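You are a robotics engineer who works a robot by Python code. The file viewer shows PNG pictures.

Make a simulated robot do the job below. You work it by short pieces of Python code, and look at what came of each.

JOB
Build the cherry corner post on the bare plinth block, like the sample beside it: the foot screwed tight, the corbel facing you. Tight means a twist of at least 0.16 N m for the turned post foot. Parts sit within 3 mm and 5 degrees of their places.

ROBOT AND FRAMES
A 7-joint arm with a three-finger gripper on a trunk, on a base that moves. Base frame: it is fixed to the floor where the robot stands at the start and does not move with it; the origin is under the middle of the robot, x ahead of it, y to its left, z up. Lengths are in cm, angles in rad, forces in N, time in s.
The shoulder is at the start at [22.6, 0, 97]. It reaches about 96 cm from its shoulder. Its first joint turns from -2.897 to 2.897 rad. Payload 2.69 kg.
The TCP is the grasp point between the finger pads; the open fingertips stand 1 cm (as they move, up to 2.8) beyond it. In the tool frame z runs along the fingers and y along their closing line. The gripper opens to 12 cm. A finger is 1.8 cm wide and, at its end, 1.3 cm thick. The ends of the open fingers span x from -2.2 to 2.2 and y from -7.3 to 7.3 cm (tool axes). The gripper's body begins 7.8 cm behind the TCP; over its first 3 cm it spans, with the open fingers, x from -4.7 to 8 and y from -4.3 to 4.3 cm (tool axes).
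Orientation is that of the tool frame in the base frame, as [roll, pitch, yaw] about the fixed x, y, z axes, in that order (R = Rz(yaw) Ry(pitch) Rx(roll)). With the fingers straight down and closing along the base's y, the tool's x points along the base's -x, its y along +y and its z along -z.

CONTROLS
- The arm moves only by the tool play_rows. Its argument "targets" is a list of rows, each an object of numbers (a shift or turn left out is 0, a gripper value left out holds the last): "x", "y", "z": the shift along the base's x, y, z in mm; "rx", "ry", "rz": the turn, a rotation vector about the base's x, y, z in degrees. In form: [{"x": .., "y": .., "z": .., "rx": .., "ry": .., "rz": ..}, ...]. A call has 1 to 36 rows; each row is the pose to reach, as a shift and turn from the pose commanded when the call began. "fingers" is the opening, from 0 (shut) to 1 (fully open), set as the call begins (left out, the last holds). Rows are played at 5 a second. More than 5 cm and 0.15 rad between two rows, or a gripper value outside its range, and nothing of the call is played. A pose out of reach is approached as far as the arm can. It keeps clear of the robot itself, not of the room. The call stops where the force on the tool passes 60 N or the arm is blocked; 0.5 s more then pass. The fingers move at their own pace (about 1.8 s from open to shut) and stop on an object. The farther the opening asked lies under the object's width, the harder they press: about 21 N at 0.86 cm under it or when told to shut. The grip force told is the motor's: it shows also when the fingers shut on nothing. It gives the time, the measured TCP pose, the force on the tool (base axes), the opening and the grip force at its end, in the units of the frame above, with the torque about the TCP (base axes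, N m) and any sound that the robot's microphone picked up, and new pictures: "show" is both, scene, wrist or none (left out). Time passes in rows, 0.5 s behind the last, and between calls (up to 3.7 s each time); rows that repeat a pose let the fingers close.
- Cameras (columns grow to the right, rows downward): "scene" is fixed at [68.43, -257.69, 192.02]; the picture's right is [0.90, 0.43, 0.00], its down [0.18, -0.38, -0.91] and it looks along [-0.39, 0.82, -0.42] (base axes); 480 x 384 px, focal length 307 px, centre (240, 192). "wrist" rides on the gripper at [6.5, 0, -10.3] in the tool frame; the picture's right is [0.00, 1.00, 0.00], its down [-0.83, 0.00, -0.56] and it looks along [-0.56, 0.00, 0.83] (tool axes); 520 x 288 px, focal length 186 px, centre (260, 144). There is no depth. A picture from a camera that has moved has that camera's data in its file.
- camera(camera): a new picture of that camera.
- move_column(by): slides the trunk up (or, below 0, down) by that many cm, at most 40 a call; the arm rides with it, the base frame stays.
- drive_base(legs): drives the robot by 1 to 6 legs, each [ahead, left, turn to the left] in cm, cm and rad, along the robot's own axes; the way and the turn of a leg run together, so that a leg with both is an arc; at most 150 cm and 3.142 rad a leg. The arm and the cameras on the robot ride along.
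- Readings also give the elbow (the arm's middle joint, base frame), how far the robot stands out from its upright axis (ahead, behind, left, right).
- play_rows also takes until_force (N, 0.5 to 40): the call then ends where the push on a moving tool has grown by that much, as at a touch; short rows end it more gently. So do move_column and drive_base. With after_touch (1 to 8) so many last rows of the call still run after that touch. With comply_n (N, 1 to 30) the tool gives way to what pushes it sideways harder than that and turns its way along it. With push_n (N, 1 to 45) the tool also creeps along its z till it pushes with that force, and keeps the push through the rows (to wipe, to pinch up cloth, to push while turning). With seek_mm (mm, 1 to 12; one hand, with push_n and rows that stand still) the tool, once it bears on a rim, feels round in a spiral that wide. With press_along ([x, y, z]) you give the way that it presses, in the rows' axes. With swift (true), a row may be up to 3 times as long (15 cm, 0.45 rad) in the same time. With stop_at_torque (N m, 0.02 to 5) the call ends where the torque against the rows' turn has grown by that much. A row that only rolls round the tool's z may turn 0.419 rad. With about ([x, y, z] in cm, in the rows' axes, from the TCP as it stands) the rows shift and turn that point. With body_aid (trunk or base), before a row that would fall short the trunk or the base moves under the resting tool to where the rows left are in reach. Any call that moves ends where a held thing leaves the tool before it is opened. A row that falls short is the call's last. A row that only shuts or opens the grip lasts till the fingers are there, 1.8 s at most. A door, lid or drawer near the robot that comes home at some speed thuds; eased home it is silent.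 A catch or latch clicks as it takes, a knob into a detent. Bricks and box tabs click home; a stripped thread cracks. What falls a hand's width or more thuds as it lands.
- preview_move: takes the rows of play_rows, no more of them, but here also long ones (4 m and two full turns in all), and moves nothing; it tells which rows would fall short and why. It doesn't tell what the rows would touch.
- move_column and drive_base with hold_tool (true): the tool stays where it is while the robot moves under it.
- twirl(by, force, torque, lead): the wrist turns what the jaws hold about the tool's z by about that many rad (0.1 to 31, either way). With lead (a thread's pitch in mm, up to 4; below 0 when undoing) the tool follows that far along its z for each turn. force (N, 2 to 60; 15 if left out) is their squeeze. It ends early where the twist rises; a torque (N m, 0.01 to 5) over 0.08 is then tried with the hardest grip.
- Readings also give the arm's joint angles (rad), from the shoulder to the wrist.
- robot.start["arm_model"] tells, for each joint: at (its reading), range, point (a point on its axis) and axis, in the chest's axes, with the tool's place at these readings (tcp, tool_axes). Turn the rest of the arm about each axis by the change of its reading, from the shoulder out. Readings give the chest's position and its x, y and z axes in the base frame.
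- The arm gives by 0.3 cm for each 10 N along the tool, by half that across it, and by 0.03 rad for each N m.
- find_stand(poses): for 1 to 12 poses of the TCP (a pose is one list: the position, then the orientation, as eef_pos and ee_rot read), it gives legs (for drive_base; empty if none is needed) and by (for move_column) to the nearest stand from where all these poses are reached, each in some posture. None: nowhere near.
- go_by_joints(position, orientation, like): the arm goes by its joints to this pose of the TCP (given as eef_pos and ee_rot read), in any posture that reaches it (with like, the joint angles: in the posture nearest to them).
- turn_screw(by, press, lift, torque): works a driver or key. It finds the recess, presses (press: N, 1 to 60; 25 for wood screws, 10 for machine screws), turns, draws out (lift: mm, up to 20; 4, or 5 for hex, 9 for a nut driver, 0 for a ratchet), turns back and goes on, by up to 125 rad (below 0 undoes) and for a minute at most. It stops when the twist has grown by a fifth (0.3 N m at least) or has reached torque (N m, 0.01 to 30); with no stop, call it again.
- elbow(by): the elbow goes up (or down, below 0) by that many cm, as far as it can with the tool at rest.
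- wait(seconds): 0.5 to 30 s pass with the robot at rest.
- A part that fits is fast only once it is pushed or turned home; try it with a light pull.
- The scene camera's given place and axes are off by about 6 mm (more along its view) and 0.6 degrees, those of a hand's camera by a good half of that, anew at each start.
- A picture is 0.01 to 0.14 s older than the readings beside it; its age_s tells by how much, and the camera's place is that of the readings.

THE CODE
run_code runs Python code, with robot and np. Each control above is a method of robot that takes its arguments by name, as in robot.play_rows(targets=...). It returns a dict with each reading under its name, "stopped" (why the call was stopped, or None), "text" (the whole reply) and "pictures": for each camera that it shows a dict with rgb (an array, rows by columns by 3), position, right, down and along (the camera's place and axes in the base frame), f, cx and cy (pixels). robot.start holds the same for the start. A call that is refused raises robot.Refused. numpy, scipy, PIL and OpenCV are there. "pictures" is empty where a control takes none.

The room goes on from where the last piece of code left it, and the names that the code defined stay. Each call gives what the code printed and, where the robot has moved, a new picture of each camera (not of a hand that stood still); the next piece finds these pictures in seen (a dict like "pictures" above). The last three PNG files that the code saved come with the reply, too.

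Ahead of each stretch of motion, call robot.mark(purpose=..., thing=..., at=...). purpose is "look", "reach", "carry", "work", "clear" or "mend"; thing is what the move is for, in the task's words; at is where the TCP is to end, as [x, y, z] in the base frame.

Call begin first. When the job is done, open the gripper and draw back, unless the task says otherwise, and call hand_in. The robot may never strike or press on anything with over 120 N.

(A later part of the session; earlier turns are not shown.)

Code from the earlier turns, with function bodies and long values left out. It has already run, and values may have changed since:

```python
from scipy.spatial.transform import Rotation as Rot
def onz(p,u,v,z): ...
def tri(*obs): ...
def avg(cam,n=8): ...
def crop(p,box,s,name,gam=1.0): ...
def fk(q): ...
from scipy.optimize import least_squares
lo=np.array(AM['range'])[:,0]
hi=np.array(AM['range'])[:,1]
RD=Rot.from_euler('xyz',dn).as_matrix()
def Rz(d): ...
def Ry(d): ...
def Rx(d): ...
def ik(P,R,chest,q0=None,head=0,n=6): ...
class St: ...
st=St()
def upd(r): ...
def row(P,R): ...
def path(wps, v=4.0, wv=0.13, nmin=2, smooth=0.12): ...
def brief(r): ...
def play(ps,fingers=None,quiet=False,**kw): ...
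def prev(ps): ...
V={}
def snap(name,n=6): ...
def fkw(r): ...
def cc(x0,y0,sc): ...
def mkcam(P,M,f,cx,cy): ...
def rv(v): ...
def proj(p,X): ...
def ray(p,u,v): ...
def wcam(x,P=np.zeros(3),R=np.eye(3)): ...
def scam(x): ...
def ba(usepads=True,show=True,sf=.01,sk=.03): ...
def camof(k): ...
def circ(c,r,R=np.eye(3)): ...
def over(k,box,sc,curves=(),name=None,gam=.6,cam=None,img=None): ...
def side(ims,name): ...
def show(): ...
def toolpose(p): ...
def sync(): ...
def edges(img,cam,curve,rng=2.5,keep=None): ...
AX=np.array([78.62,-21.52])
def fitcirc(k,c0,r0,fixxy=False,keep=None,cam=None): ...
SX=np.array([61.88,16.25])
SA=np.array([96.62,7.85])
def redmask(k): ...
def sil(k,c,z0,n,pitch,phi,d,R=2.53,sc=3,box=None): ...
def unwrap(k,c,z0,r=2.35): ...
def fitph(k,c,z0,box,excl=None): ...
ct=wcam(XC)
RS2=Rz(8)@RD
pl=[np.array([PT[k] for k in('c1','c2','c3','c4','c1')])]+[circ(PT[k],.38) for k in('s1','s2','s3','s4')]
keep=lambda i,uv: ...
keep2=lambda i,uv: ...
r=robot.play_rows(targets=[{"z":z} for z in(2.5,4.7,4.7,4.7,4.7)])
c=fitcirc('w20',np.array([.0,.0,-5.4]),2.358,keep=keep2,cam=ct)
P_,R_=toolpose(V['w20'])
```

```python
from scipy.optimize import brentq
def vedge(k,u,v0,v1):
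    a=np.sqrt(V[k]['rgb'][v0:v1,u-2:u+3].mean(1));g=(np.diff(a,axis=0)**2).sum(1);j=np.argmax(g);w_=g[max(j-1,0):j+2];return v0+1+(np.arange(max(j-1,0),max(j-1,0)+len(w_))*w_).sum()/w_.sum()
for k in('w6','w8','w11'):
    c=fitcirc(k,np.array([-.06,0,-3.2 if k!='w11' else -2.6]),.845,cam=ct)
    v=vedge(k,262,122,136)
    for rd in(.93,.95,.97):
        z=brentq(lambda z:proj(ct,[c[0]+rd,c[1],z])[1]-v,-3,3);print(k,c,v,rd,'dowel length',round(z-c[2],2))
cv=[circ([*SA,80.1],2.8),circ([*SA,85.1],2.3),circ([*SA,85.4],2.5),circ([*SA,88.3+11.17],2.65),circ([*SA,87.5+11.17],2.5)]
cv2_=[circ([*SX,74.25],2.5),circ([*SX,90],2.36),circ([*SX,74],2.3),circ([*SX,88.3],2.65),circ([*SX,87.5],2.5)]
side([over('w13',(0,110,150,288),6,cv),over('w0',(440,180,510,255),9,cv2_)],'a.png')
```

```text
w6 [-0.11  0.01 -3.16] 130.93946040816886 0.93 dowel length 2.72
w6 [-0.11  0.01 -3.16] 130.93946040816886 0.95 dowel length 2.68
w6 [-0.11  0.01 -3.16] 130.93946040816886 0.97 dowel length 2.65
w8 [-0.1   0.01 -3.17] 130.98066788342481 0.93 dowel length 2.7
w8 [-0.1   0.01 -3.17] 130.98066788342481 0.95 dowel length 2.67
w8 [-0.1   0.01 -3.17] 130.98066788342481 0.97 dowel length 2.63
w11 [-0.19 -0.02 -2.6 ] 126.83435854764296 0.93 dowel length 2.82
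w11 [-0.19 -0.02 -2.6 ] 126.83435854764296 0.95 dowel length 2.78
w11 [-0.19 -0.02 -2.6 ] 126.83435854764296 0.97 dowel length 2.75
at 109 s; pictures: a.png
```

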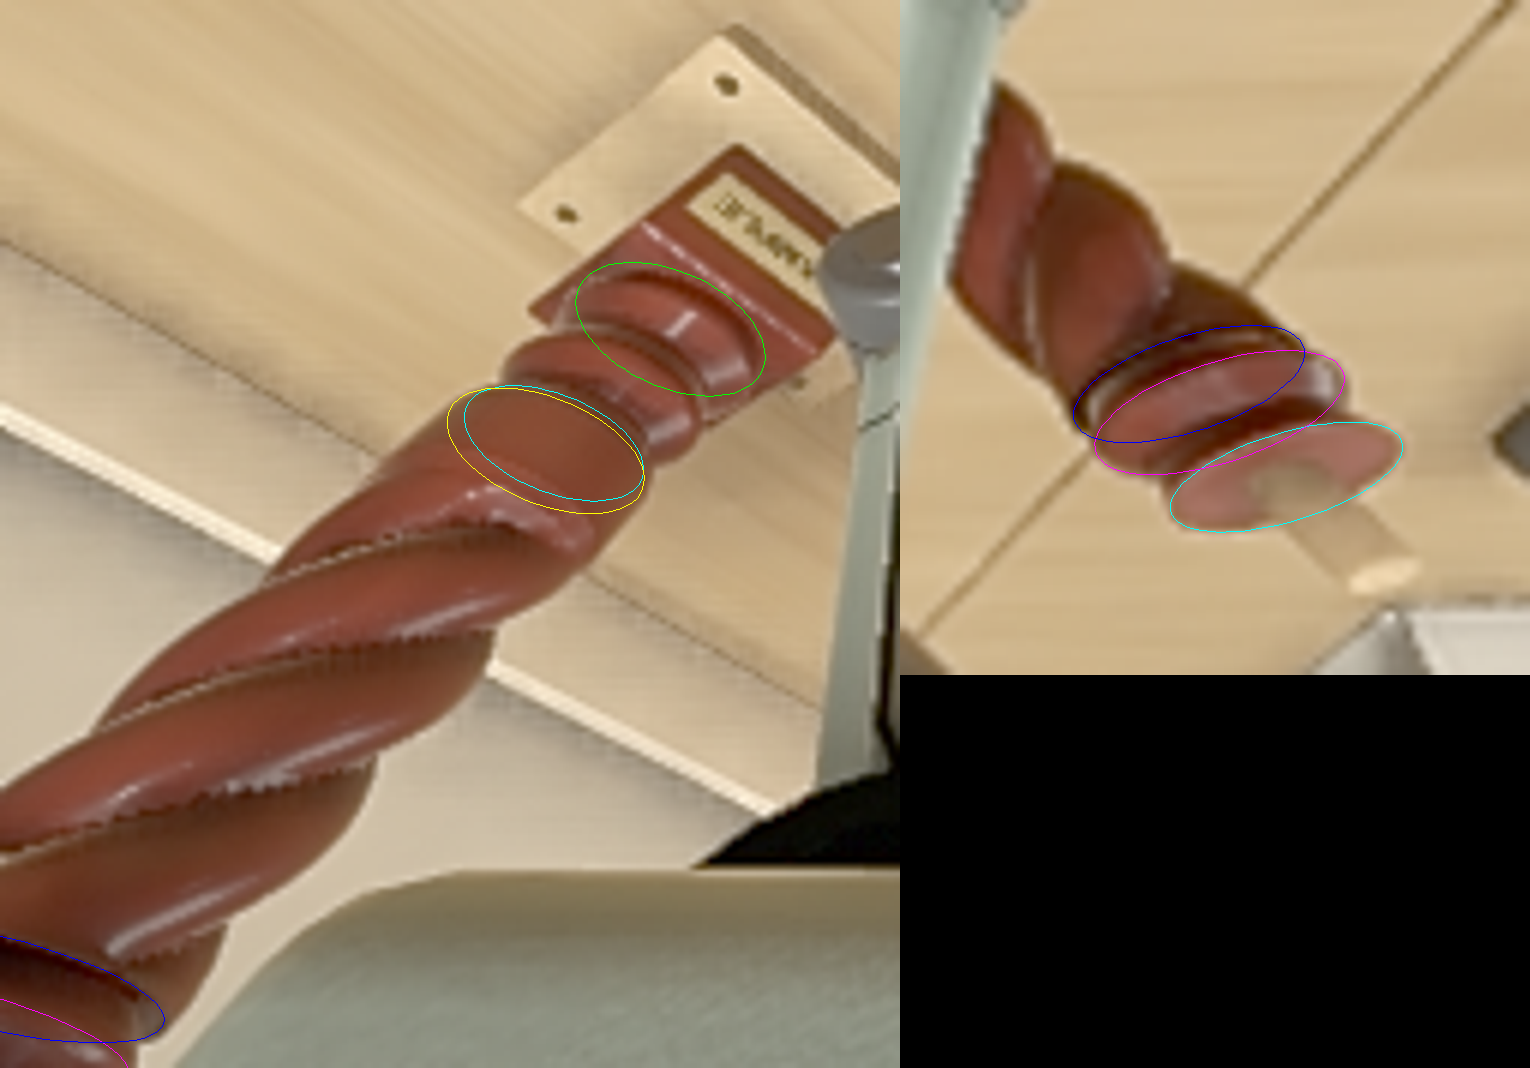

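```python
robot.mark(purpose="mend",thing="twisted post shaft",at=[78.65,-21.5,95.8])
sync();st.cp=st.cp+np.array([-.02,.03,.1])
bot=np.array([0.05,0,10.67]);Tg=np.array([*AX,85.12])-RS2@bot
play(path([([*Tg[:2],99.4],RS2)],v=1.5),quiet=True)
p1,R1=fkw(st.r);e=(p1+R1@bot)[:2]-AX;print('err',e,st.r['wrist_force']);show()
W21=snap('w21');print(fitcirc('w21',np.array([.0,.0,-5.4]),2.358,keep=keep2,cam=ct))
T2=Tg[:2]-0.6*e
ps=[(np.array([*T2,z]),RS2) for z in np.arange(99.1,95.2,-0.25)]
play(ps,until_force=4);show()
p1,R1=fkw(st.r);print(p1+R1@bot)
```

```text
err [-0.13  0.09] [-0.4, -0.2, -1.9]
fk [ 78.59 -21.48  99.25] z-axis [-0.004, 0.0054, -1.0] [-0.0018, 0.0054, -1.0]
[ 0.09  0.01 -5.43]
clock: 111.3
eef_pos: [78.86, -21.38, 98.4]
ee_rot: [3.136, -0.001, -3.0]
wrist_force: [0.3, 0.1, -1.8]
ft_torque: [0.01, -0.02, -0.02]
finger_gap: 5.01
finger_force: 20.7
joint angles: [-1.031, 1.913, 1.251, 2.042, 1.121, 1.688, 1.908]
elbow: [59.85, 8.58, 116.55]
joints allow a turn about the tool's z of: [1.222, -4.887]
chest position: [29.55, -18.56, 103.37]
stopped in row 5: the force on the tool changed by as much as was asked; the commanded pose now lies on the row's line, as far along as the tool got
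STOPPED stopped in row 5: the force on the tool changed by as much as was asked; the commanded pose now lies on the row's line, as far along as the tool got
fk [ 78.84 -21.59  98.5 ] z-axis [-0.0011, 0.0056, -1.0] [-0.0018, 0.0054, -1.0]
[ 78.77 -21.54  87.83]
at 111 s; pictures: scene, wrist
```

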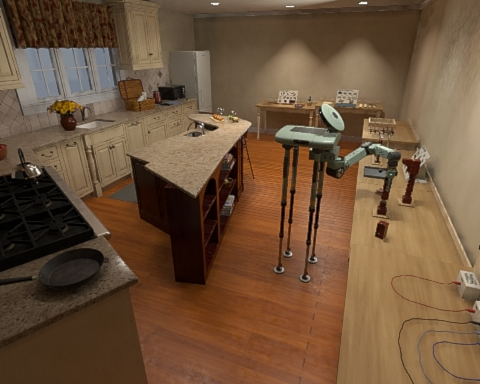

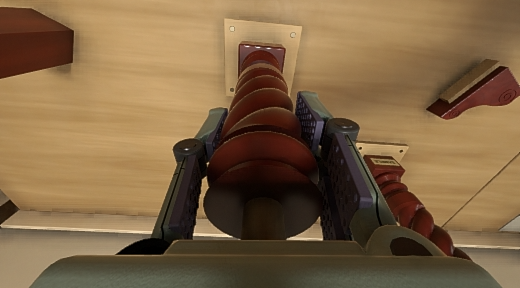

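```python
r=robot.play_rows(targets=[{"x":-1.6,"y":0.4}]*2);upd(r);p1,R1=fkw(st.r);print(p1+R1@bot)
r=robot.play_rows(targets=[{"z":0}]*3,push_n=30,seek_mm=2);upd(r);sync();brief(r);show()
p1,R1=fkw(st.r);print(p1+R1@bot)
```

```text
[ 78.6  -21.46  87.8 ]
clock: 130.9
eef_pos: [78.46, -21.59, 95.76]
ee_rot: [-3.14, 0.008, -3.021]
wrist_force: [2.4, 0.4, 4.0]
mean force: [-0.56, -0.61, 5.31]
ft_torque: [-0.1, -0.29, 0.06]
finger_gap: 5.01
finger_force: 20.9
joint angles: [-1.037, 1.861, 1.281, 2.094, 1.182, 1.662, 1.899]
elbow: [59.8, 9.34, 114.4]
joints allow a turn about the tool's z of: [1.222, -4.887]
the tool went since the first touch: [-0.07, -0.03, -0.01]
chest position: [29.54, -18.56, 103.38]
fk [ 78.58 -21.59  95.87] z-axis [0.0087, 0.0006, -1.0] [0.0081, -0.0006, -1.0]
[ 78.62 -21.59  85.2 ]
at 131 s; pictures: scene, wrist
```

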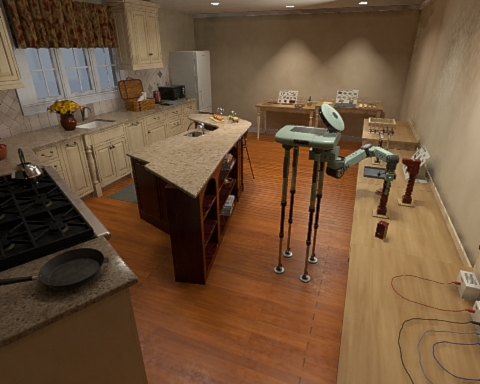

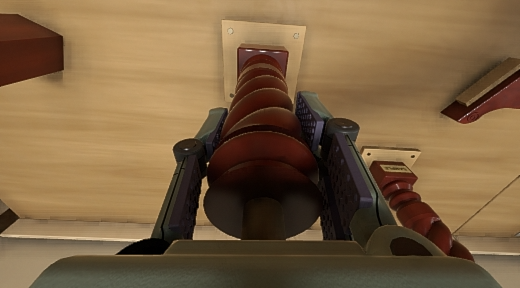

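```python
robot.mark(purpose="work",thing="twisted post shaft",at=[78.6,-21.55,95.8])
r=robot.play_rows(targets=[{"x":.4,"z":z} for z in(-4,-9,-13,-17,-17,-17)]);upd(r);brief(r);show()
W22=snap('w22')
r=robot.play_rows(targets=[{"z":z} for z in(5,11,16,20,23,23,23,23)]);upd(r);brief(r);show()
W23=snap('w23')
```

```text
clock: 132.2
eef_pos: [78.43, -21.61, 95.74]
ee_rot: [-3.14, 0.009, -3.003]
wrist_force: [-0.1, 2.7, 46.8]
mean force: [0.49, 2.89, 47.88]
ft_torque: [0.0, 0.08, -0.07]
finger_gap: 5.01
finger_force: 20.5
joint angles: [-1.031, 1.859, 1.288, 2.091, 1.185, 1.66, 1.885]
elbow: [60.2, 8.97, 114.36]
joints allow a turn about the tool's z of: [1.222, -4.887]
chest position: [29.31, -18.6, 103.48]
fk [ 78.48 -21.75  95.89] z-axis [0.0088, 0.0003, -1.0] [0.0091, -0.0003, -1.0]
clock: 133.9
eef_pos: [78.48, -21.65, 96.27]
ee_rot: [3.135, 0.003, -3.001]
wrist_force: [2.8, 1.1, -1.8]
mean force: [2.56, 0.35, -2.32]
ft_torque: [-0.03, -0.25, -0.02]
finger_gap: 5.01
finger_force: 20.8
joint angles: [-1.033, 1.868, 1.276, 2.089, 1.173, 1.672, 1.88]
elbow: [60.04, 8.93, 114.79]
joints allow a turn about the tool's z of: [1.222, -4.887]
chest position: [29.64, -18.46, 103.24]
fk [ 78.57 -21.5   96.06] z-axis [0.004, 0.0074, -1.0] [0.002, 0.0069, -1.0]
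at 134 s; pictures: scene, wrist
```

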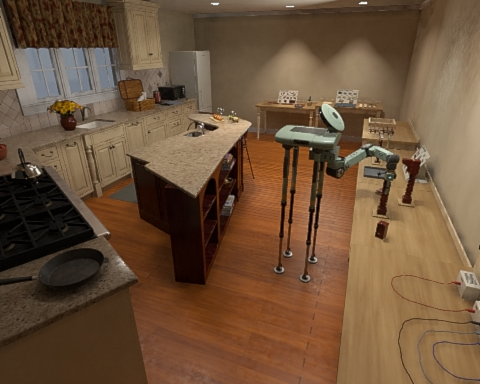

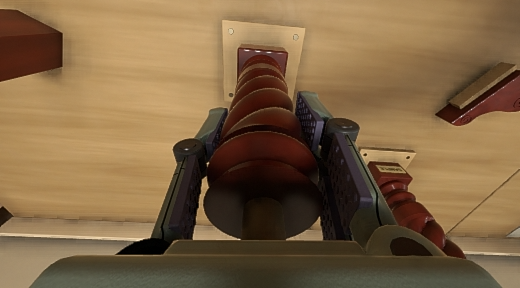

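```python
r=robot.play_rows(targets=[{"x":.7,"z":z} for z in(-3.5,-6.5,-6.5,-6.5)]);upd(r);brief(r);show()
robot.mark(purpose="clear",thing="twisted post shaft",at=[78.6,-21.5,108])
r=robot.play_rows(targets=[{"z":3},{"z":5},{"z":6}],fingers=0.72);upd(r);brief(r);show();sync()
W24=snap('w24')
c=fitcirc('w24',np.array([.0,.0,-5.05]),2.358,keep=lambda i,uv:uv[1]>186 and abs(uv[0]-264)>28 and uv[1]<237,cam=ct);P_,R_=toolpose(V['w24']);print(c,P_+R_@c)
RB=Rz(67.4)@RD
BX=np.array([79.89,-54.98])
ps=path([([*AX,104],RS2),([78.4,-22,109],Rz(12)@RD),([77,-32,108],Rz(30)@RD),([78.3,-55,96],Rz(62)@RD),([79,-57,91],RB)],v=4,smooth=.05);prev(ps)
print(np.array([a for a,b in ps]))
prev([(np.array([*AX,z]),Rz(4)@RD) for z in(105,110,111,112,113,114,115)])
```

```text
clock: 134.8
eef_pos: [78.65, -21.48, 95.67]
ee_rot: [3.141, 0.004, -3.003]
wrist_force: [1.0, 0.2, 4.7]
mean force: [0.8, 0.14, 4.02]
ft_torque: [-0.09, -0.19, 0.0]
finger_gap: 5.01
finger_force: 20.8
joint angles: [-1.035, 1.861, 1.283, 2.091, 1.178, 1.665, 1.883]
elbow: [60.13, 8.89, 114.58]
joints allow a turn about the tool's z of: [1.222, -4.887]
chest position: [29.6, -18.45, 103.26]
fk [ 78.6  -21.47  95.73] z-axis [0.0026, 0.0013, -1.0] [0.0039, 0.0011, -1.0]
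clock: 135.7
eef_pos: [78.54, -21.56, 96.05]
ee_rot: [3.134, 0.001, -3.002]
wrist_force: [0.0, 0.2, -0.3]
ft_torque: [-0.05, -0.01, 0.03]
finger_gap: 8.62
finger_force: 0.0
joint angles: [-1.03, 1.868, 1.278, 2.084, 1.169, 1.676, 1.883]
elbow: [60.24, 8.97, 114.77]
joints allow a turn about the tool's z of: [1.222, -4.887]
chest position: [29.62, -18.46, 103.25]
fk [ 78.56 -21.5   96.09] z-axis [-0.0023, 0.0083, -1.0] [-0.0001, 0.0077, -1.0]
[-0.    0.07 -5.  ] [ 78.57 -21.47 101.1 ]
every row is in reach
[[ 78.56 -21.51  97.18]
 [ 78.59 -21.51  99.84]
 [ 78.58 -21.58 103.75]
 [ 78.44 -22.07 107.4 ]
 [ 78.05 -24.54 108.73]
 [ 77.51 -28.38 108.36]
 [ 77.13 -32.15 107.65]
 [ 77.21 -35.68 106.08]
 [ 77.4  -39.15 104.27]
 [ 77.6  -42.61 102.46]
 [ 77.8  -46.08 100.65]
 [ 77.99 -49.55  98.85]
 [ 78.19 -52.99  97.01]
 [ 78.53 -55.53  94.39]
 [ 78.86 -56.6   92.01]
 [ 79.   -57.    91.  ]]
every row is in reach
at 136 s; pictures: scene, wrist
```

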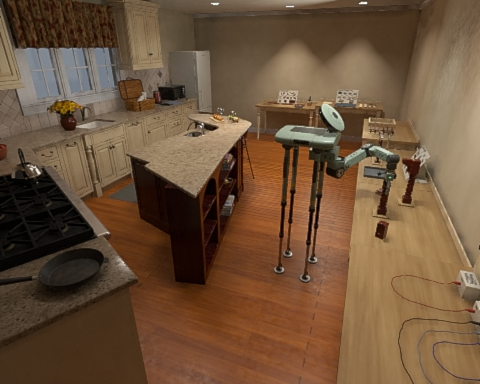

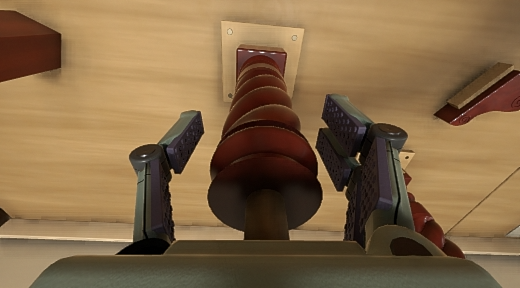

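```python
def sim(ps,chest,q0,head=0):
    q=np.array(q0,float);out=[]
    for P,R in ps:
        Pc=Rz(head).T@(np.array(P)-chest);Rc=Rz(head).T@R;qp=q.copy()
        def f(q):
            p,r,_=fk(q);m=np.minimum(q-lo,hi-q)
            return np.r_[p-Pc,30*Rot.from_matrix(r@Rc.T).as_rotvec(),0.5*(q-qp),0.1*np.exp(-5*m)]
        r=least_squares(f,np.clip(q,lo+.001,hi-.001),bounds=(lo,hi),max_nfev=30);q=r.x
        pts=[chest+Rz(head)@a for a in fk(q)[2]];out.append((q.copy(),np.linalg.norm(r.fun[:6]),pts))
    return out
def clear(pts,xy,top):
    d=[]
    for a,b in((1,3),(3,5)):
        for t in np.linspace(0,1,20):
            p=pts[a]*(1-t)+pts[b]*t;d.append(np.hypot(np.linalg.norm(p[:2]-xy),max(0,p[2]-top)))
    return round(min(d),1)
ch=np.array([20.5,-32.5,103.3]);sv=st.cp.copy()
st.cp=np.array([69.6,-35.5,109])
ps=path([([79,-57,91],RB),([*BX,81.5],RB),([79,-53,100],RB),([78,-32,113],Rz(20)@RD),([*AX,113],Rz(4)@RD),([*AX,108],Rz(4)@RD)],v=5);st.cp=sv
for (P,R),(q,e,pts) in list(zip(ps,sim(ps,ch,st.q)))[::2]: print(P,q,round(e,2),pts[3],clear(pts,AX,103.6))
```

```text
[ 69.92 -36.23 108.39] [-0.98  2.02  1.1   1.85  0.99  1.85  1.9 ] 0.0 [ 50.83  -7.96 120.41] 29.0
[ 71.84 -40.62 104.72] [-0.86  2.03  1.22  1.85  1.03  1.75  1.64] 0.0 [ 53.72 -10.53 120.23] 26.3
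[ 74.12 -45.84 100.35] [-0.7   2.01  1.36  1.81  1.09  1.66  1.33] 0.0 [ 57.32 -14.25 119.29] 23.4
[ 76.4  -51.06  95.97] [-0.54  1.98  1.49  1.73  1.16  1.58  1.04] 0.0 [ 60.62 -18.62 117.72] 20.9
[ 78.57 -55.68  91.18] [-0.39  1.92  1.61  1.63  1.22  1.52  0.78] 0.0 [ 63.18 -22.96 115.51] 18.8
[ 79.65 -55.35  84.41] [-0.38  1.83  1.7   1.63  1.32  1.43  0.74] 0.0 [ 64.23 -22.9  112.14] 15.7
[ 79.49 -54.1   89.72] [-0.42  1.89  1.62  1.63  1.25  1.5   0.77] 0.0 [ 63.18 -21.84 114.54] 17.6
[ 79.05 -52.47  98.7 ] [-0.46  1.99  1.49  1.57  1.15  1.65  0.82] 0.0 [ 61.47 -21.12 118.12] 21.4
[ 78.72 -47.05 103.68] [-0.58  2.    1.36  1.58  1.14  1.76  1.11] 0.0 [ 59.53 -17.55 118.85] 22.7
[ 78.41 -40.66 107.64] [-0.71  1.99  1.24  1.57  1.13  1.87  1.46] 0.0 [ 57.22 -13.94 119.11] 24.3
[ 78.13 -34.2  111.51] [-0.82  2.01  1.17  1.51  1.12  1.96  1.83] 0.0 [ 54.57 -11.26 119.98] 26.8
[ 78.36 -25.96 112.94] [-0.96  2.02  1.16  1.45  1.13  2.    2.28] 0.0 [ 51.31  -8.25 120.25] 28.7
[ 78.62 -21.52 109.36] [-1.06  1.98  1.2   1.5   1.16  1.94  2.48] 0.0 [ 49.32  -5.74 118.73] 27.0
at 136 s; pictures: none, as the robot has not moved
```

```python
play(path([([*AX,108.5],RS2)],v=4),quiet=True);show()
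W25=snap('w25')
robot.mark(purpose="reach",thing="grooved top block",at=[79.9,-55,81.3])
r=robot.drive_base(legs=[[-8,-12,0]]);upd(r);sync();brief(r)
W26=snap('w26')
ps=path([([76,-50,98],Rz(48)@RD),([79.2,-56.6,91],RB)]);prev(ps)
play(ps);show()
W27=snap('w27');crop(W27,(0,0,520,288),3,'a.png',0.6);crop(W26,(0,0,520,288),3,'b.png',0.7)
c=fitcirc('w25',np.array([*AX,103.55]),.72);print(c)
over('w25',(215,50,315,150),8,[circ(c,.72),circ([*AX,101.15],2.358)],'c.png')
```

```text
fk [ 78.64 -21.8  108.43] z-axis [-0.0048, -0.0046, -1.0] [-0.0037, -0.0021, -1.0]
clock: 139.0
eef_pos: [70.98, -33.85, 108.42]
ee_rot: [-3.14, -0.004, -3.002]
wrist_force: [-0.4, 0.2, -0.6]
ft_torque: [-0.01, 0.0, 0.0]
finger_gap: 8.62
finger_force: 0.1
joint angles: [-1.002, 2.012, 1.091, 1.866, 0.983, 1.85, 1.941]
elbow: [51.71, -5.48, 120.35]
chest position: [22.05, -30.57, 103.22]
every row is in reach
clock: 141.8
eef_pos: [79.19, -56.74, 91.16]
ee_rot: [3.139, 0.0, -1.966]
wrist_force: [0.3, 0.7, 0.9]
ft_torque: [-0.05, 0.01, 0.04]
finger_gap: 8.62
finger_force: 0.0
joint angles: [-0.323, 1.874, 1.576, 1.604, 1.267, 1.557, 0.682]
elbow: [65.9, -23.37, 113.8]
joints allow a turn about the tool's z of: [2.269, -3.665]
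chest position: [21.93, -30.55, 103.3]
fk [ 79.2  -56.55  91.02] z-axis [-0.0011, 0.0008, -1.0] [-0.0024, 0.001, -1.0]
[ 78.39 -21.52 103.99]
at 142 s; pictures: scene, wrist, a.png, b.png, c.png
```

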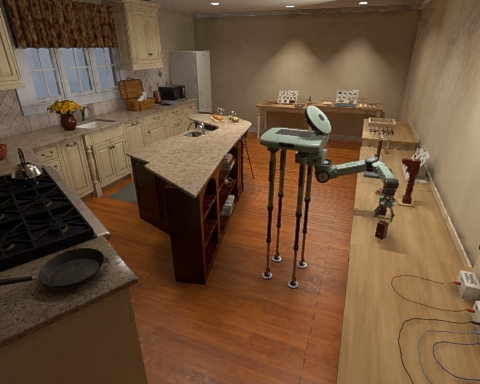

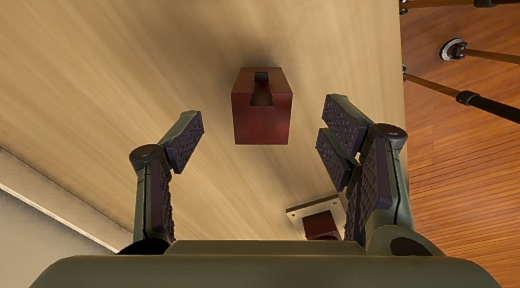

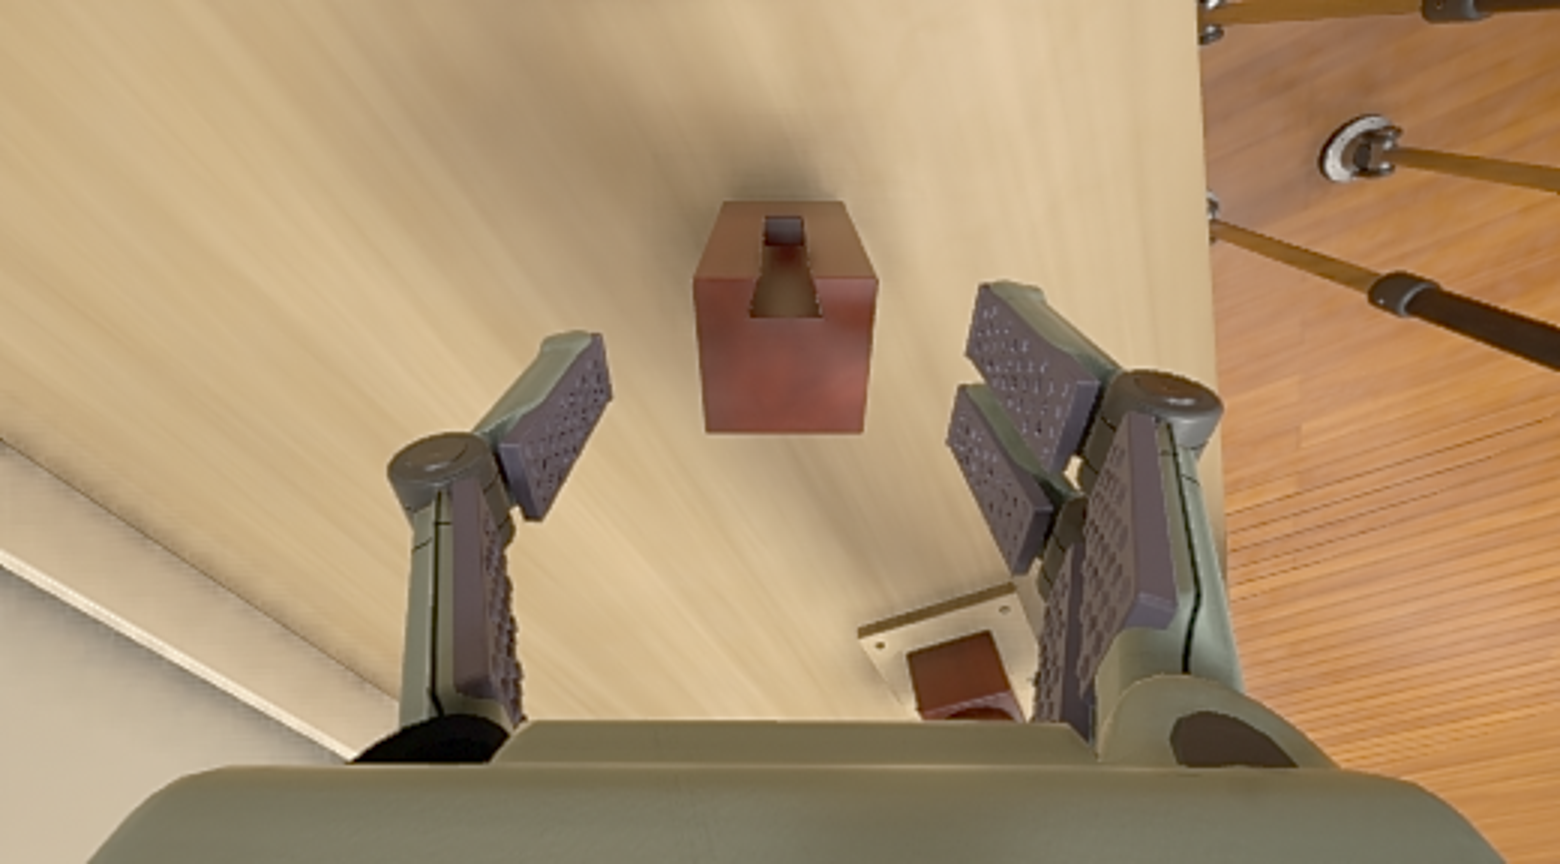

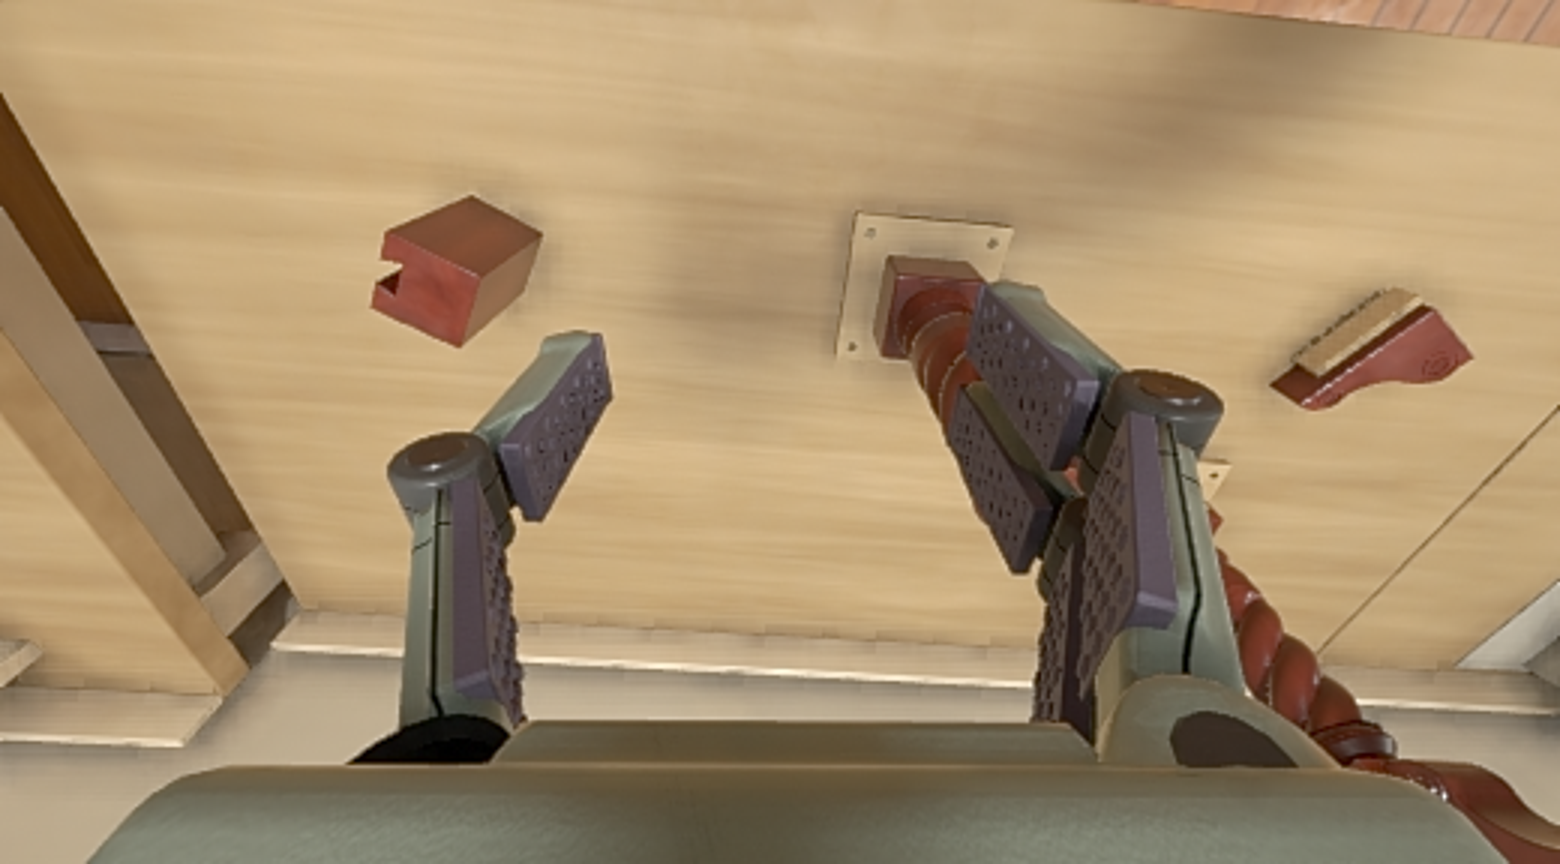

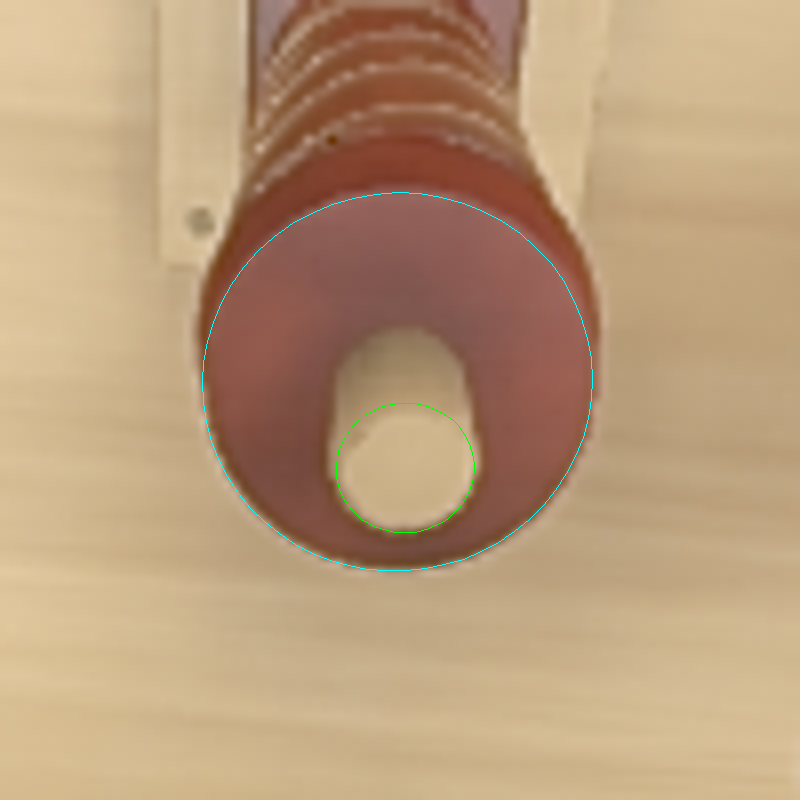

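```python
def seg(a,b,n=10,m=.12): 
    t=np.linspace(m,1-m,n)[:,None];return np.array(a,float)*(1-t)+np.array(b,float)*t
def fitmodel(x0,model,views,prior=None,its=(2.5,1.5,1.0),cams=None):
    x=np.array(x0,float)
    cams=cams or {k:camof(k) for k in views}
    for rg in its:
        M=model(x);O=[]
        for k,names in views.items():
            for nm in names:
                E=edges(V[k]['rgb'],cams[k],M[nm],rg)
                O.append((k,nm,np.array([e[1] for e in E]),np.array([e[2] for e in E]),np.minimum(1,np.array([e[3] for e in E])/1.0)))
        def f(x):
            M=model(x);res=[((proj(cams[k],M[nm])-u)*n).sum(1)*g for k,nm,u,n,g in O]
            if prior is not None: res.append((x-np.array(x0))/np.array(prior)*.3)
            return np.concatenate(res)
        r=least_squares(f,x,loss='soft_l1',f_scale=.3);x=r.x
    print('rms',np.sqrt(np.mean(r.fun**2)).round(2),'med',np.median(np.abs(r.fun)).round(2))
    return x
def blockloc(w,h,m,b,d,gl,mg=.12):
    # local: +x = groove side, z up from the bottom
    a=w/2;S=lambda p,q,n=10:seg(p,q,n,mg)
    return dict(tb=S([-a,-a,h],[-a,a,h]),tl=S([-a,a,h],[a,a,h]),tr=S([-a,-a,h],[a,-a,h]),tf1=S([a,a,h],[a,m/2,h],4),tf2=S([a,-a,h],[a,-m/2,h],4),
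      gb=S([a-d,-b/2,h],[a-d,b/2,h],6),gl=S([a,m/2,h],[a-d,b/2,h],5),gr=S([a,-m/2,h],[a-d,-b/2,h],5),
      vfl=S([a,a,0],[a,a,h]),vfr=S([a,-a,0],[a,-a,h]),vbl=S([-a,a,0],[-a,a,h]),vbr=S([-a,-a,0],[-a,-a,h]),
      bf=S([a,-a,0],[a,a,0]),br=S([-a,-a,0],[a,-a,0]),bl=S([-a,a,0],[a,a,0]),bb=S([-a,-a,0],[-a,a,0]),ge=S([a,-m/2,h-gl],[a,m/2,h-gl],4),ml=S([a,m/2,h],[a,m/2,h-gl]),mr=S([a,-m/2,h],[a,-m/2,h-gl]))
def blockm(x,mg=.12):
    R=Rz(x[3]);return {k:v@R.T+x[:3] for k,v in blockloc(*x[4:],mg=mg).items()}
xb=fitmodel([*BX,73.95,247.4,5.5,11,1.6,2.2,1.25,8.4],blockm,{'w27':['tb','tl','tr','tf1','tf2','gb','gl','gr','vfl','vfr','bf','ge'],'w26':['tl','tf1','tf2','vfr','br','bb','vbl','gb'],'w1':['tl','tb','vbr','br'],'w2':['br','vfr'],'w4':['bl','bb']})
print(xb.round(3).tolist())
side([over('w27',(215,55,345,240),5,list(blockm(xb,0).values())+pl),over('w26',(115,55,345,130),4,list(blockm(xb,0).values())+pl)],'a.png')
print(fitcirc('w25',np.array([*AX,101.15]),2.358),onz(camof('w25'),215+406/8,50+469/8,103.55))
```

```text
rms 0.3 med 0.21
[79.849, -54.867, 74.045, 248.078, 5.513, 10.826, 1.727, 2.169, 1.22, 8.171]
[ 78.5  -21.5  101.36] [ 78.56 -21.48 103.55]
at 142 s; pictures: a.png
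```

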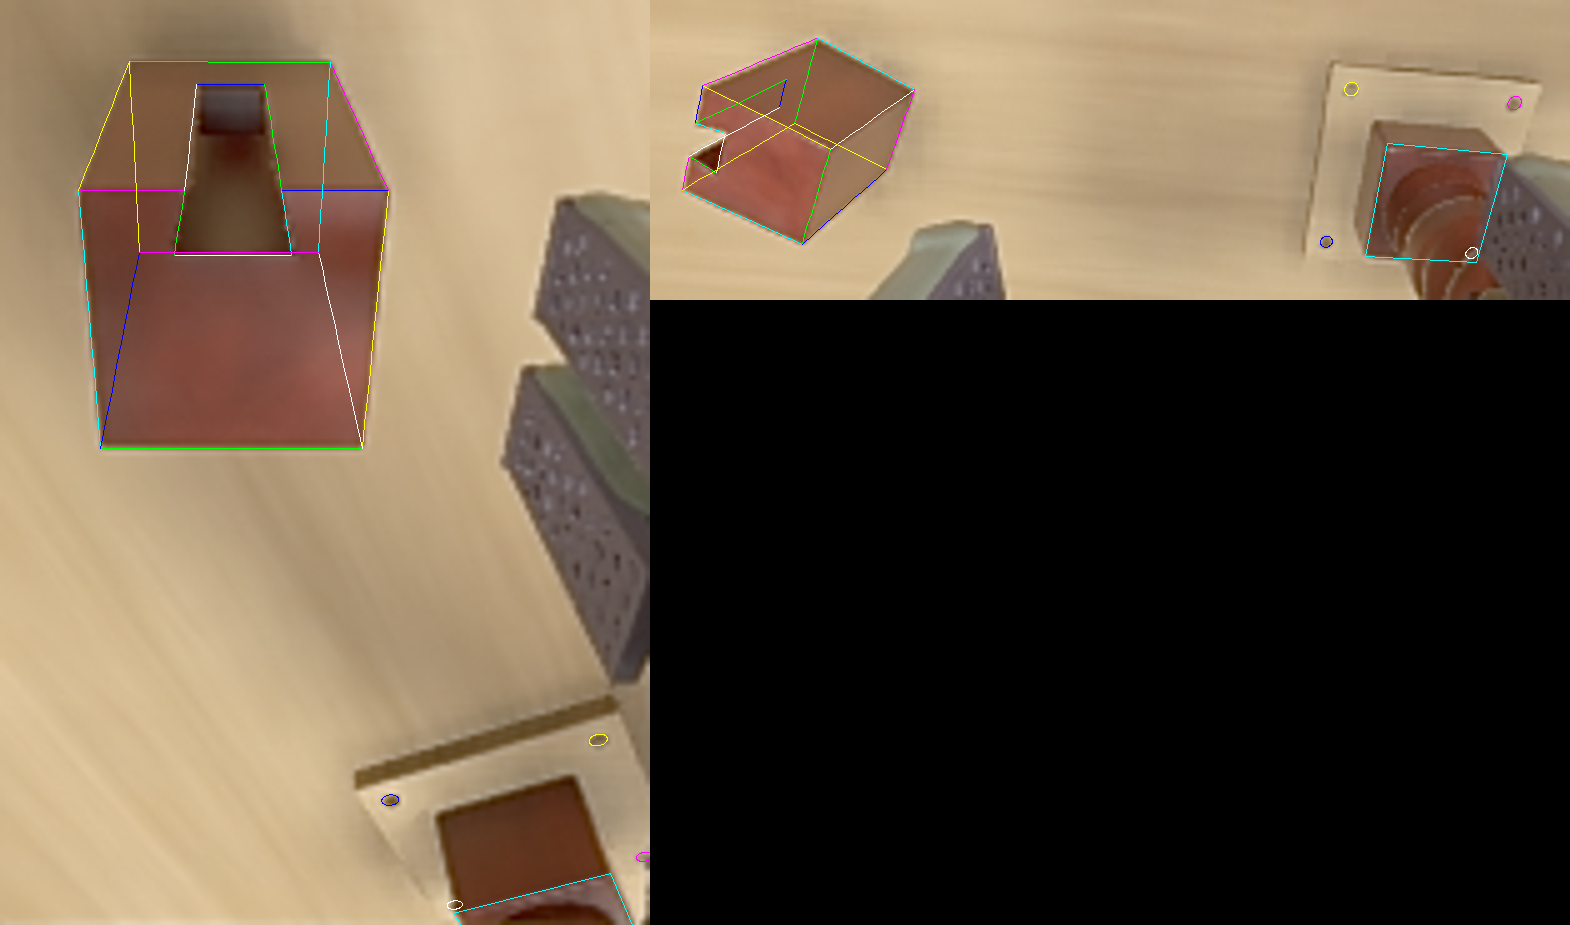

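```python
BX=xb[:2].copy();RB=Rz(68.0)@RD
play(path([([*BX,88],RB),([*BX,81.6],RB)],v=3));show()
W28=snap('w28')
P_,R_=toolpose(W28);print('block in tool',R_.T@(np.array([*BX,81.6])-P_))
play([(st.cp,RB)]*3,fingers=0.0);show()
W29=snap('w29')
side([over(k,(170,40,350,240),4,list(blockm(xb,0).values())) for k in('w28','w29')],'a.png')
```

```text
clock: 143.5
eef_pos: [79.8, -54.84, 81.62]
ee_rot: [3.138, -0.002, -1.957]
wrist_force: [0.0, 0.0, 0.0]
ft_torque: [-0.03, -0.01, -0.01]
finger_gap: 8.62
finger_force: 0.0
joint angles: [-0.358, 1.759, 1.696, 1.663, 1.393, 1.433, 0.675]
elbow: [66.28, -21.75, 109.64]
joints allow a turn about the tool's z of: [2.269, -3.84]
chest position: [21.94, -30.55, 103.3]
fk [ 79.87 -54.69  81.67] z-axis [-0.0007, 0.0019, -1.0] [-0.0041, -0.0005, -1.0]
block in tool [ 0.17 -0.04  0.06]
clock: 144.8
eef_pos: [79.81, -54.82, 81.62]
ee_rot: [3.138, -0.002, -1.957]
wrist_force: [-0.3, 0.1, 0.1]
mean force: [-0.08, -0.05, -0.02]
ft_torque: [0.02, 0.02, 0.01]
finger_gap: 5.58
finger_force: 20.2
joint angles: [-0.358, 1.759, 1.696, 1.663, 1.393, 1.431, 0.674]
elbow: [66.31, -21.74, 109.74]
joints allow a turn about the tool's z of: [2.269, -3.84]
chest position: [21.94, -30.55, 103.3]
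fk [ 79.88 -54.73  81.67] z-axis [-0.0001, -0.0, -1.0] [-0.0041, -0.0005, -1.0]
at 145 s; pictures: scene, wrist, a.png
```

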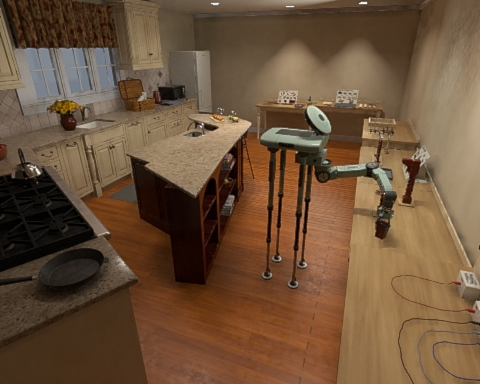

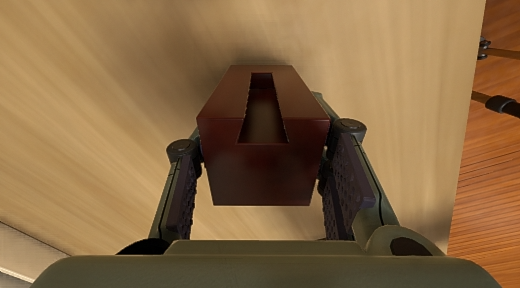

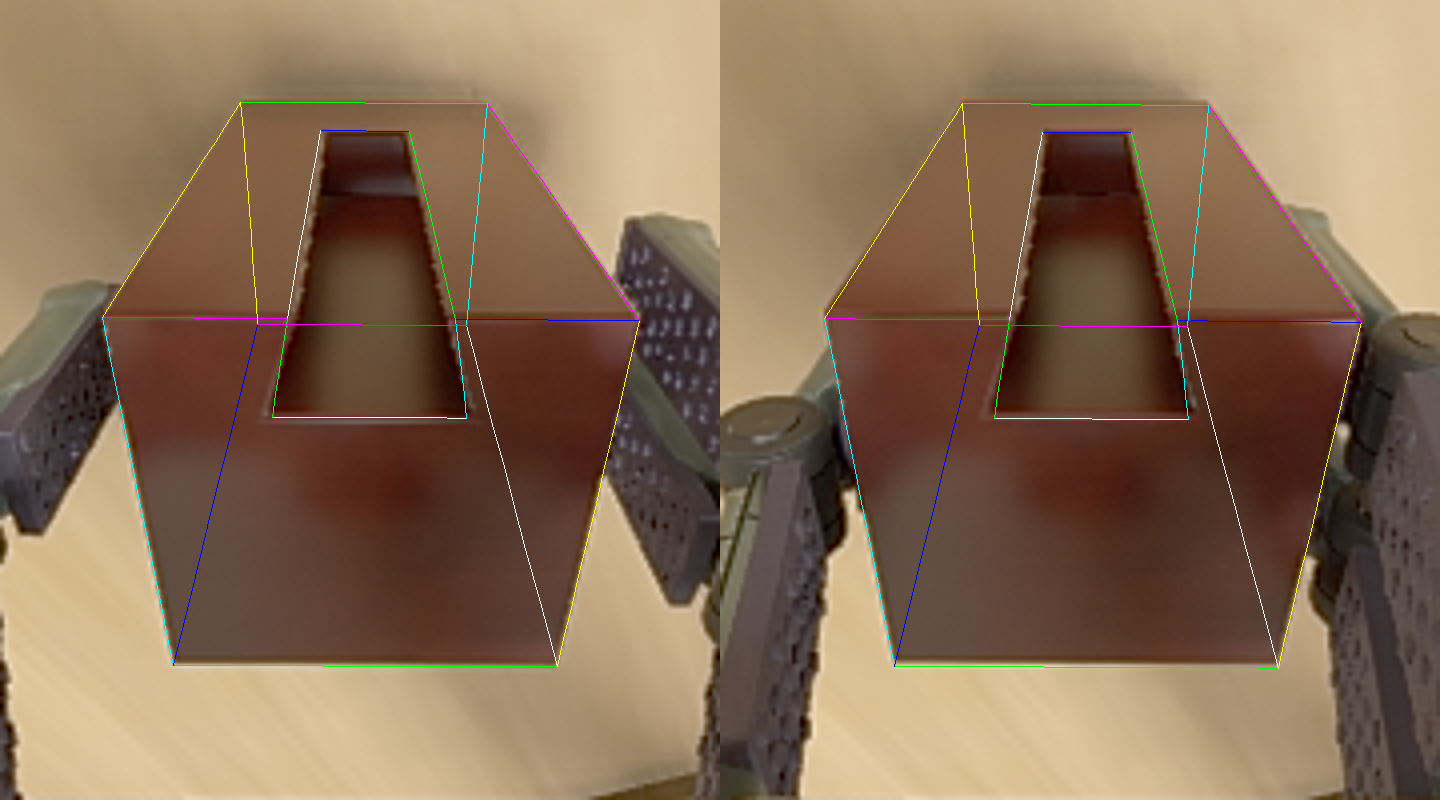

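```python
FL=np.diag([1.,-1,-1])
def blockt(x,mg=.12):
    R=rv(np.radians(x[3:6]))@FL;return {k:v@R.T+x[:3] for k,v in blockloc(*x[6:],mg=mg).items()}
NB=['tb','tl','tr','gb','vfl','vfr','bf','ge','ml','mr']
xt=fitmodel([.16,0,7.68,0,0,0,5.5,10.9,1.72,2.2,1.22,8.2],blockt,{'w29':NB},prior=[.2,.2,.05,.5,.3,1,.02,.1,.1,.1,.1,.3],cams={'w29':ct});print(xt.round(3).tolist())
DW=np.array([78.58,-21.5]);RB2=Rz(3.8)@RD
bot=xt[:3].copy();Tg=np.array([*DW,101.19])-RB2@bot;print(Tg)
robot.mark(purpose="carry",thing="grooved top block",at=Tg.round(1).tolist())
ps=path([([*BX,87],RB),([79.3,-46,104],Rz(45)@RD),([78.8,-31,113],Rz(15)@RD),([*Tg[:2],113],RB2),([*Tg[:2],112.2],RB2)],v=3.5);prev(ps)
play(ps);show()
p1,R1=fkw(st.r);print(p1+R1@bot)
W30=snap('w30')
print(fitmodel(xt,blockt,{'w30':NB},prior=[.2,.2,.2,.5,.5,1]+[.001]*6,cams={'w30':ct}).round(3).tolist())
over('w30',(160,0,360,240),4,pl+[circ([*DW,101.19],2.358),circ([*DW,99.47],2.65)],'a.png')
S1=avg('scene',6);over('S',(360,140,430,225),12,[np.array([[*AX,75],[*AX,118]])],'b.png',img=S1)
```

```text
rms 0.27 med 0.14
[0.234, -0.007, 7.709, -0.051, 0.113, -0.13, 5.482, 10.936, 1.518, 2.2, 1.275, 7.984]
[ 78.81 -21.48 108.9 ]
every row is in reach
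clock: 149.0
eef_pos: [78.86, -21.56, 112.28]
ee_rot: [-3.14, 0.0, -3.071]
wrist_force: [0.0, 0.0, -1.9]
ft_torque: [0.02, -0.02, 0.02]
finger_gap: 5.58
finger_force: 20.6
joint angles: [-1.028, 1.99, 1.131, 1.489, 1.145, 2.004, 2.421]
elbow: [51.18, -4.8, 119.44]
joints allow a turn about the tool's z of: [0.524, -5.411]
chest position: [22.01, -30.65, 103.49]
fk [ 78.87 -21.64 112.43] z-axis [0.0002, -0.0014, -1.0] [0.0001, -0.0016, -1.0]
[ 78.64 -21.67 104.73]
rms 0.3 med 0.12
[0.228, -0.033, 7.704, 0.093, -0.016, -0.127, 5.482, 10.936, 1.518, 2.2, 1.275, 7.984]
at 149 s; pictures: scene, wrist, a.png, b.png
```

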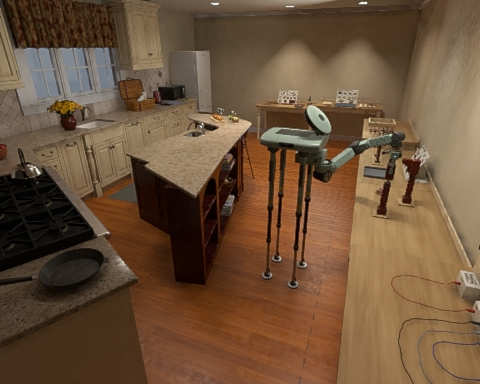

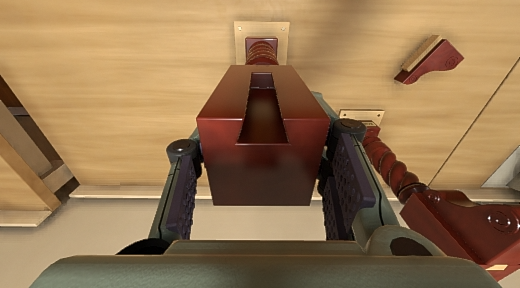

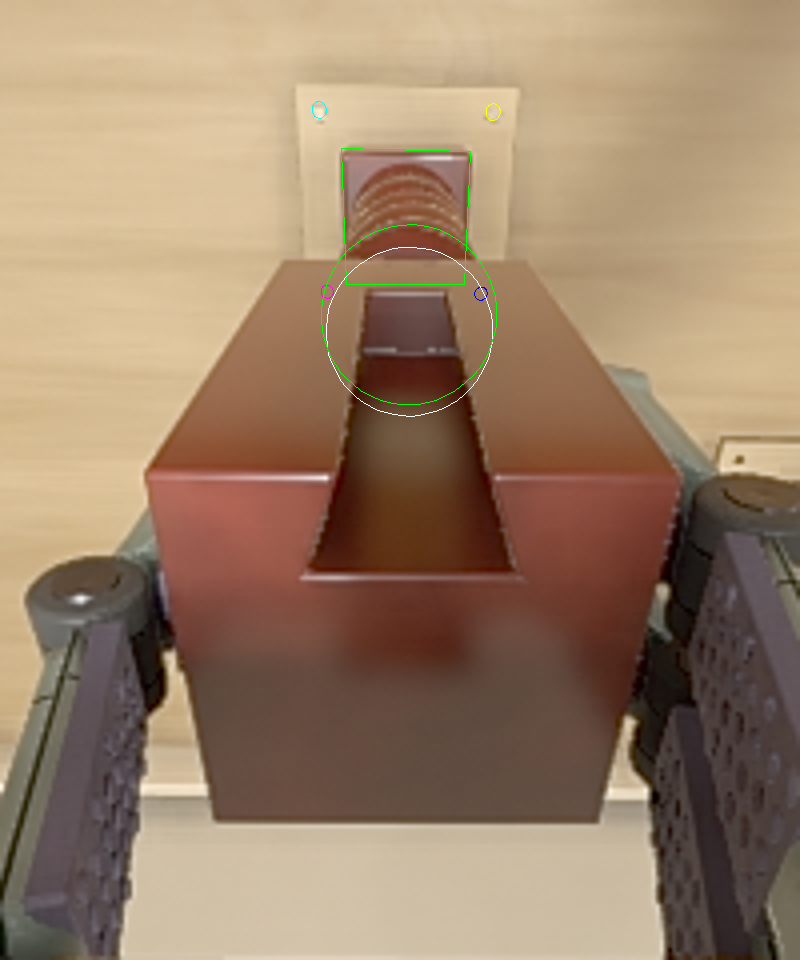

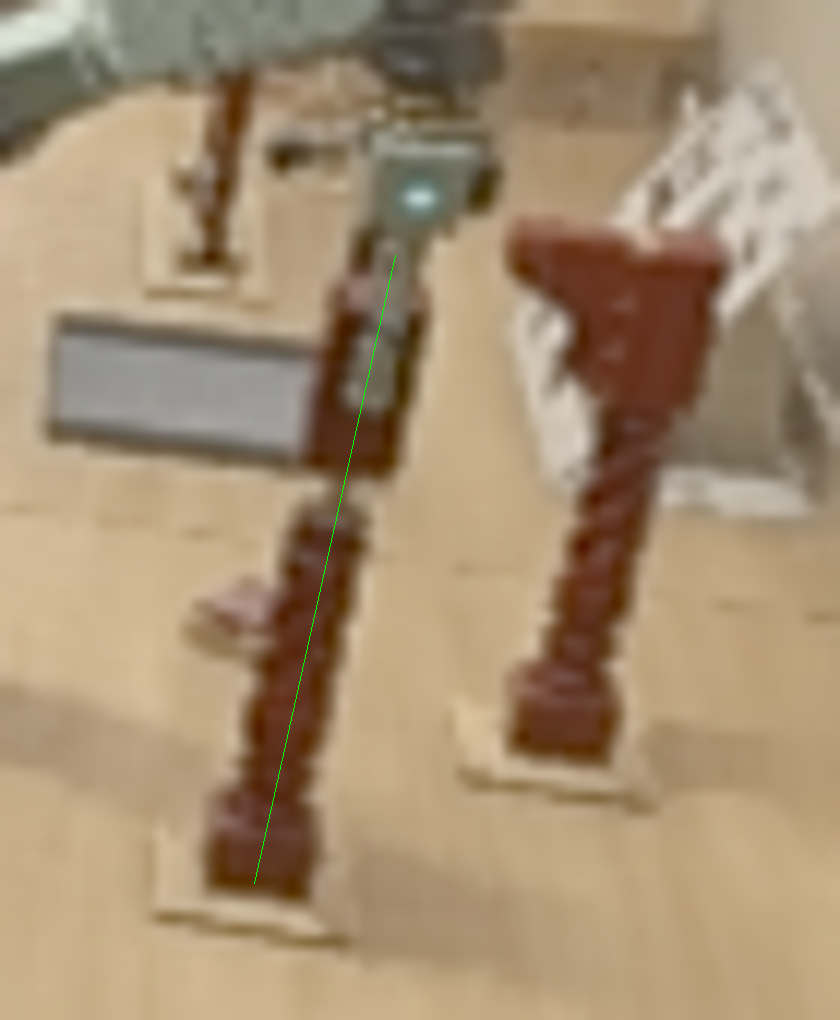

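```python
P_,R_=toolpose(W30);e=(P_+R_@bot)[:2]-DW;print(e)
T2=Tg[:2]-0.8*e
ps=[(np.array([*T2,z]),RB2) for z in np.arange(111.95,108.2,-0.25)]
play(ps,until_force=4);show()
p1,R1=fkw(st.r);print(p1+R1@bot)
```

```text
[ 0.06 -0.13]
clock: 152.8
eef_pos: [78.75, -21.53, 108.94]
ee_rot: [-3.14, 0.0, -3.071]
wrist_force: [0.6, 0.0, -1.2]
ft_torque: [0.01, -0.02, 0.03]
finger_gap: 5.58
finger_force: 20.5
joint angles: [-1.056, 1.936, 1.152, 1.574, 1.173, 1.958, 2.395]
elbow: [50.85, -3.43, 117.54]
joints allow a turn about the tool's z of: [0.524, -5.411]
chest position: [22.01, -30.65, 103.48]
stopped in row 15: the force on the tool changed by as much as was asked; the commanded pose now lies on the row's line, as far along as the tool got
STOPPED stopped in row 15: the force on the tool changed by as much as was asked; the commanded pose now lies on the row's line, as far along as the tool got
fk [ 78.77 -21.48 109.03] z-axis [0.0007, -0.0009, -1.0] [0.0001, -0.0016, -1.0]
[ 78.55 -21.51 101.32]
at 153 s; pictures: scene, wrist
```

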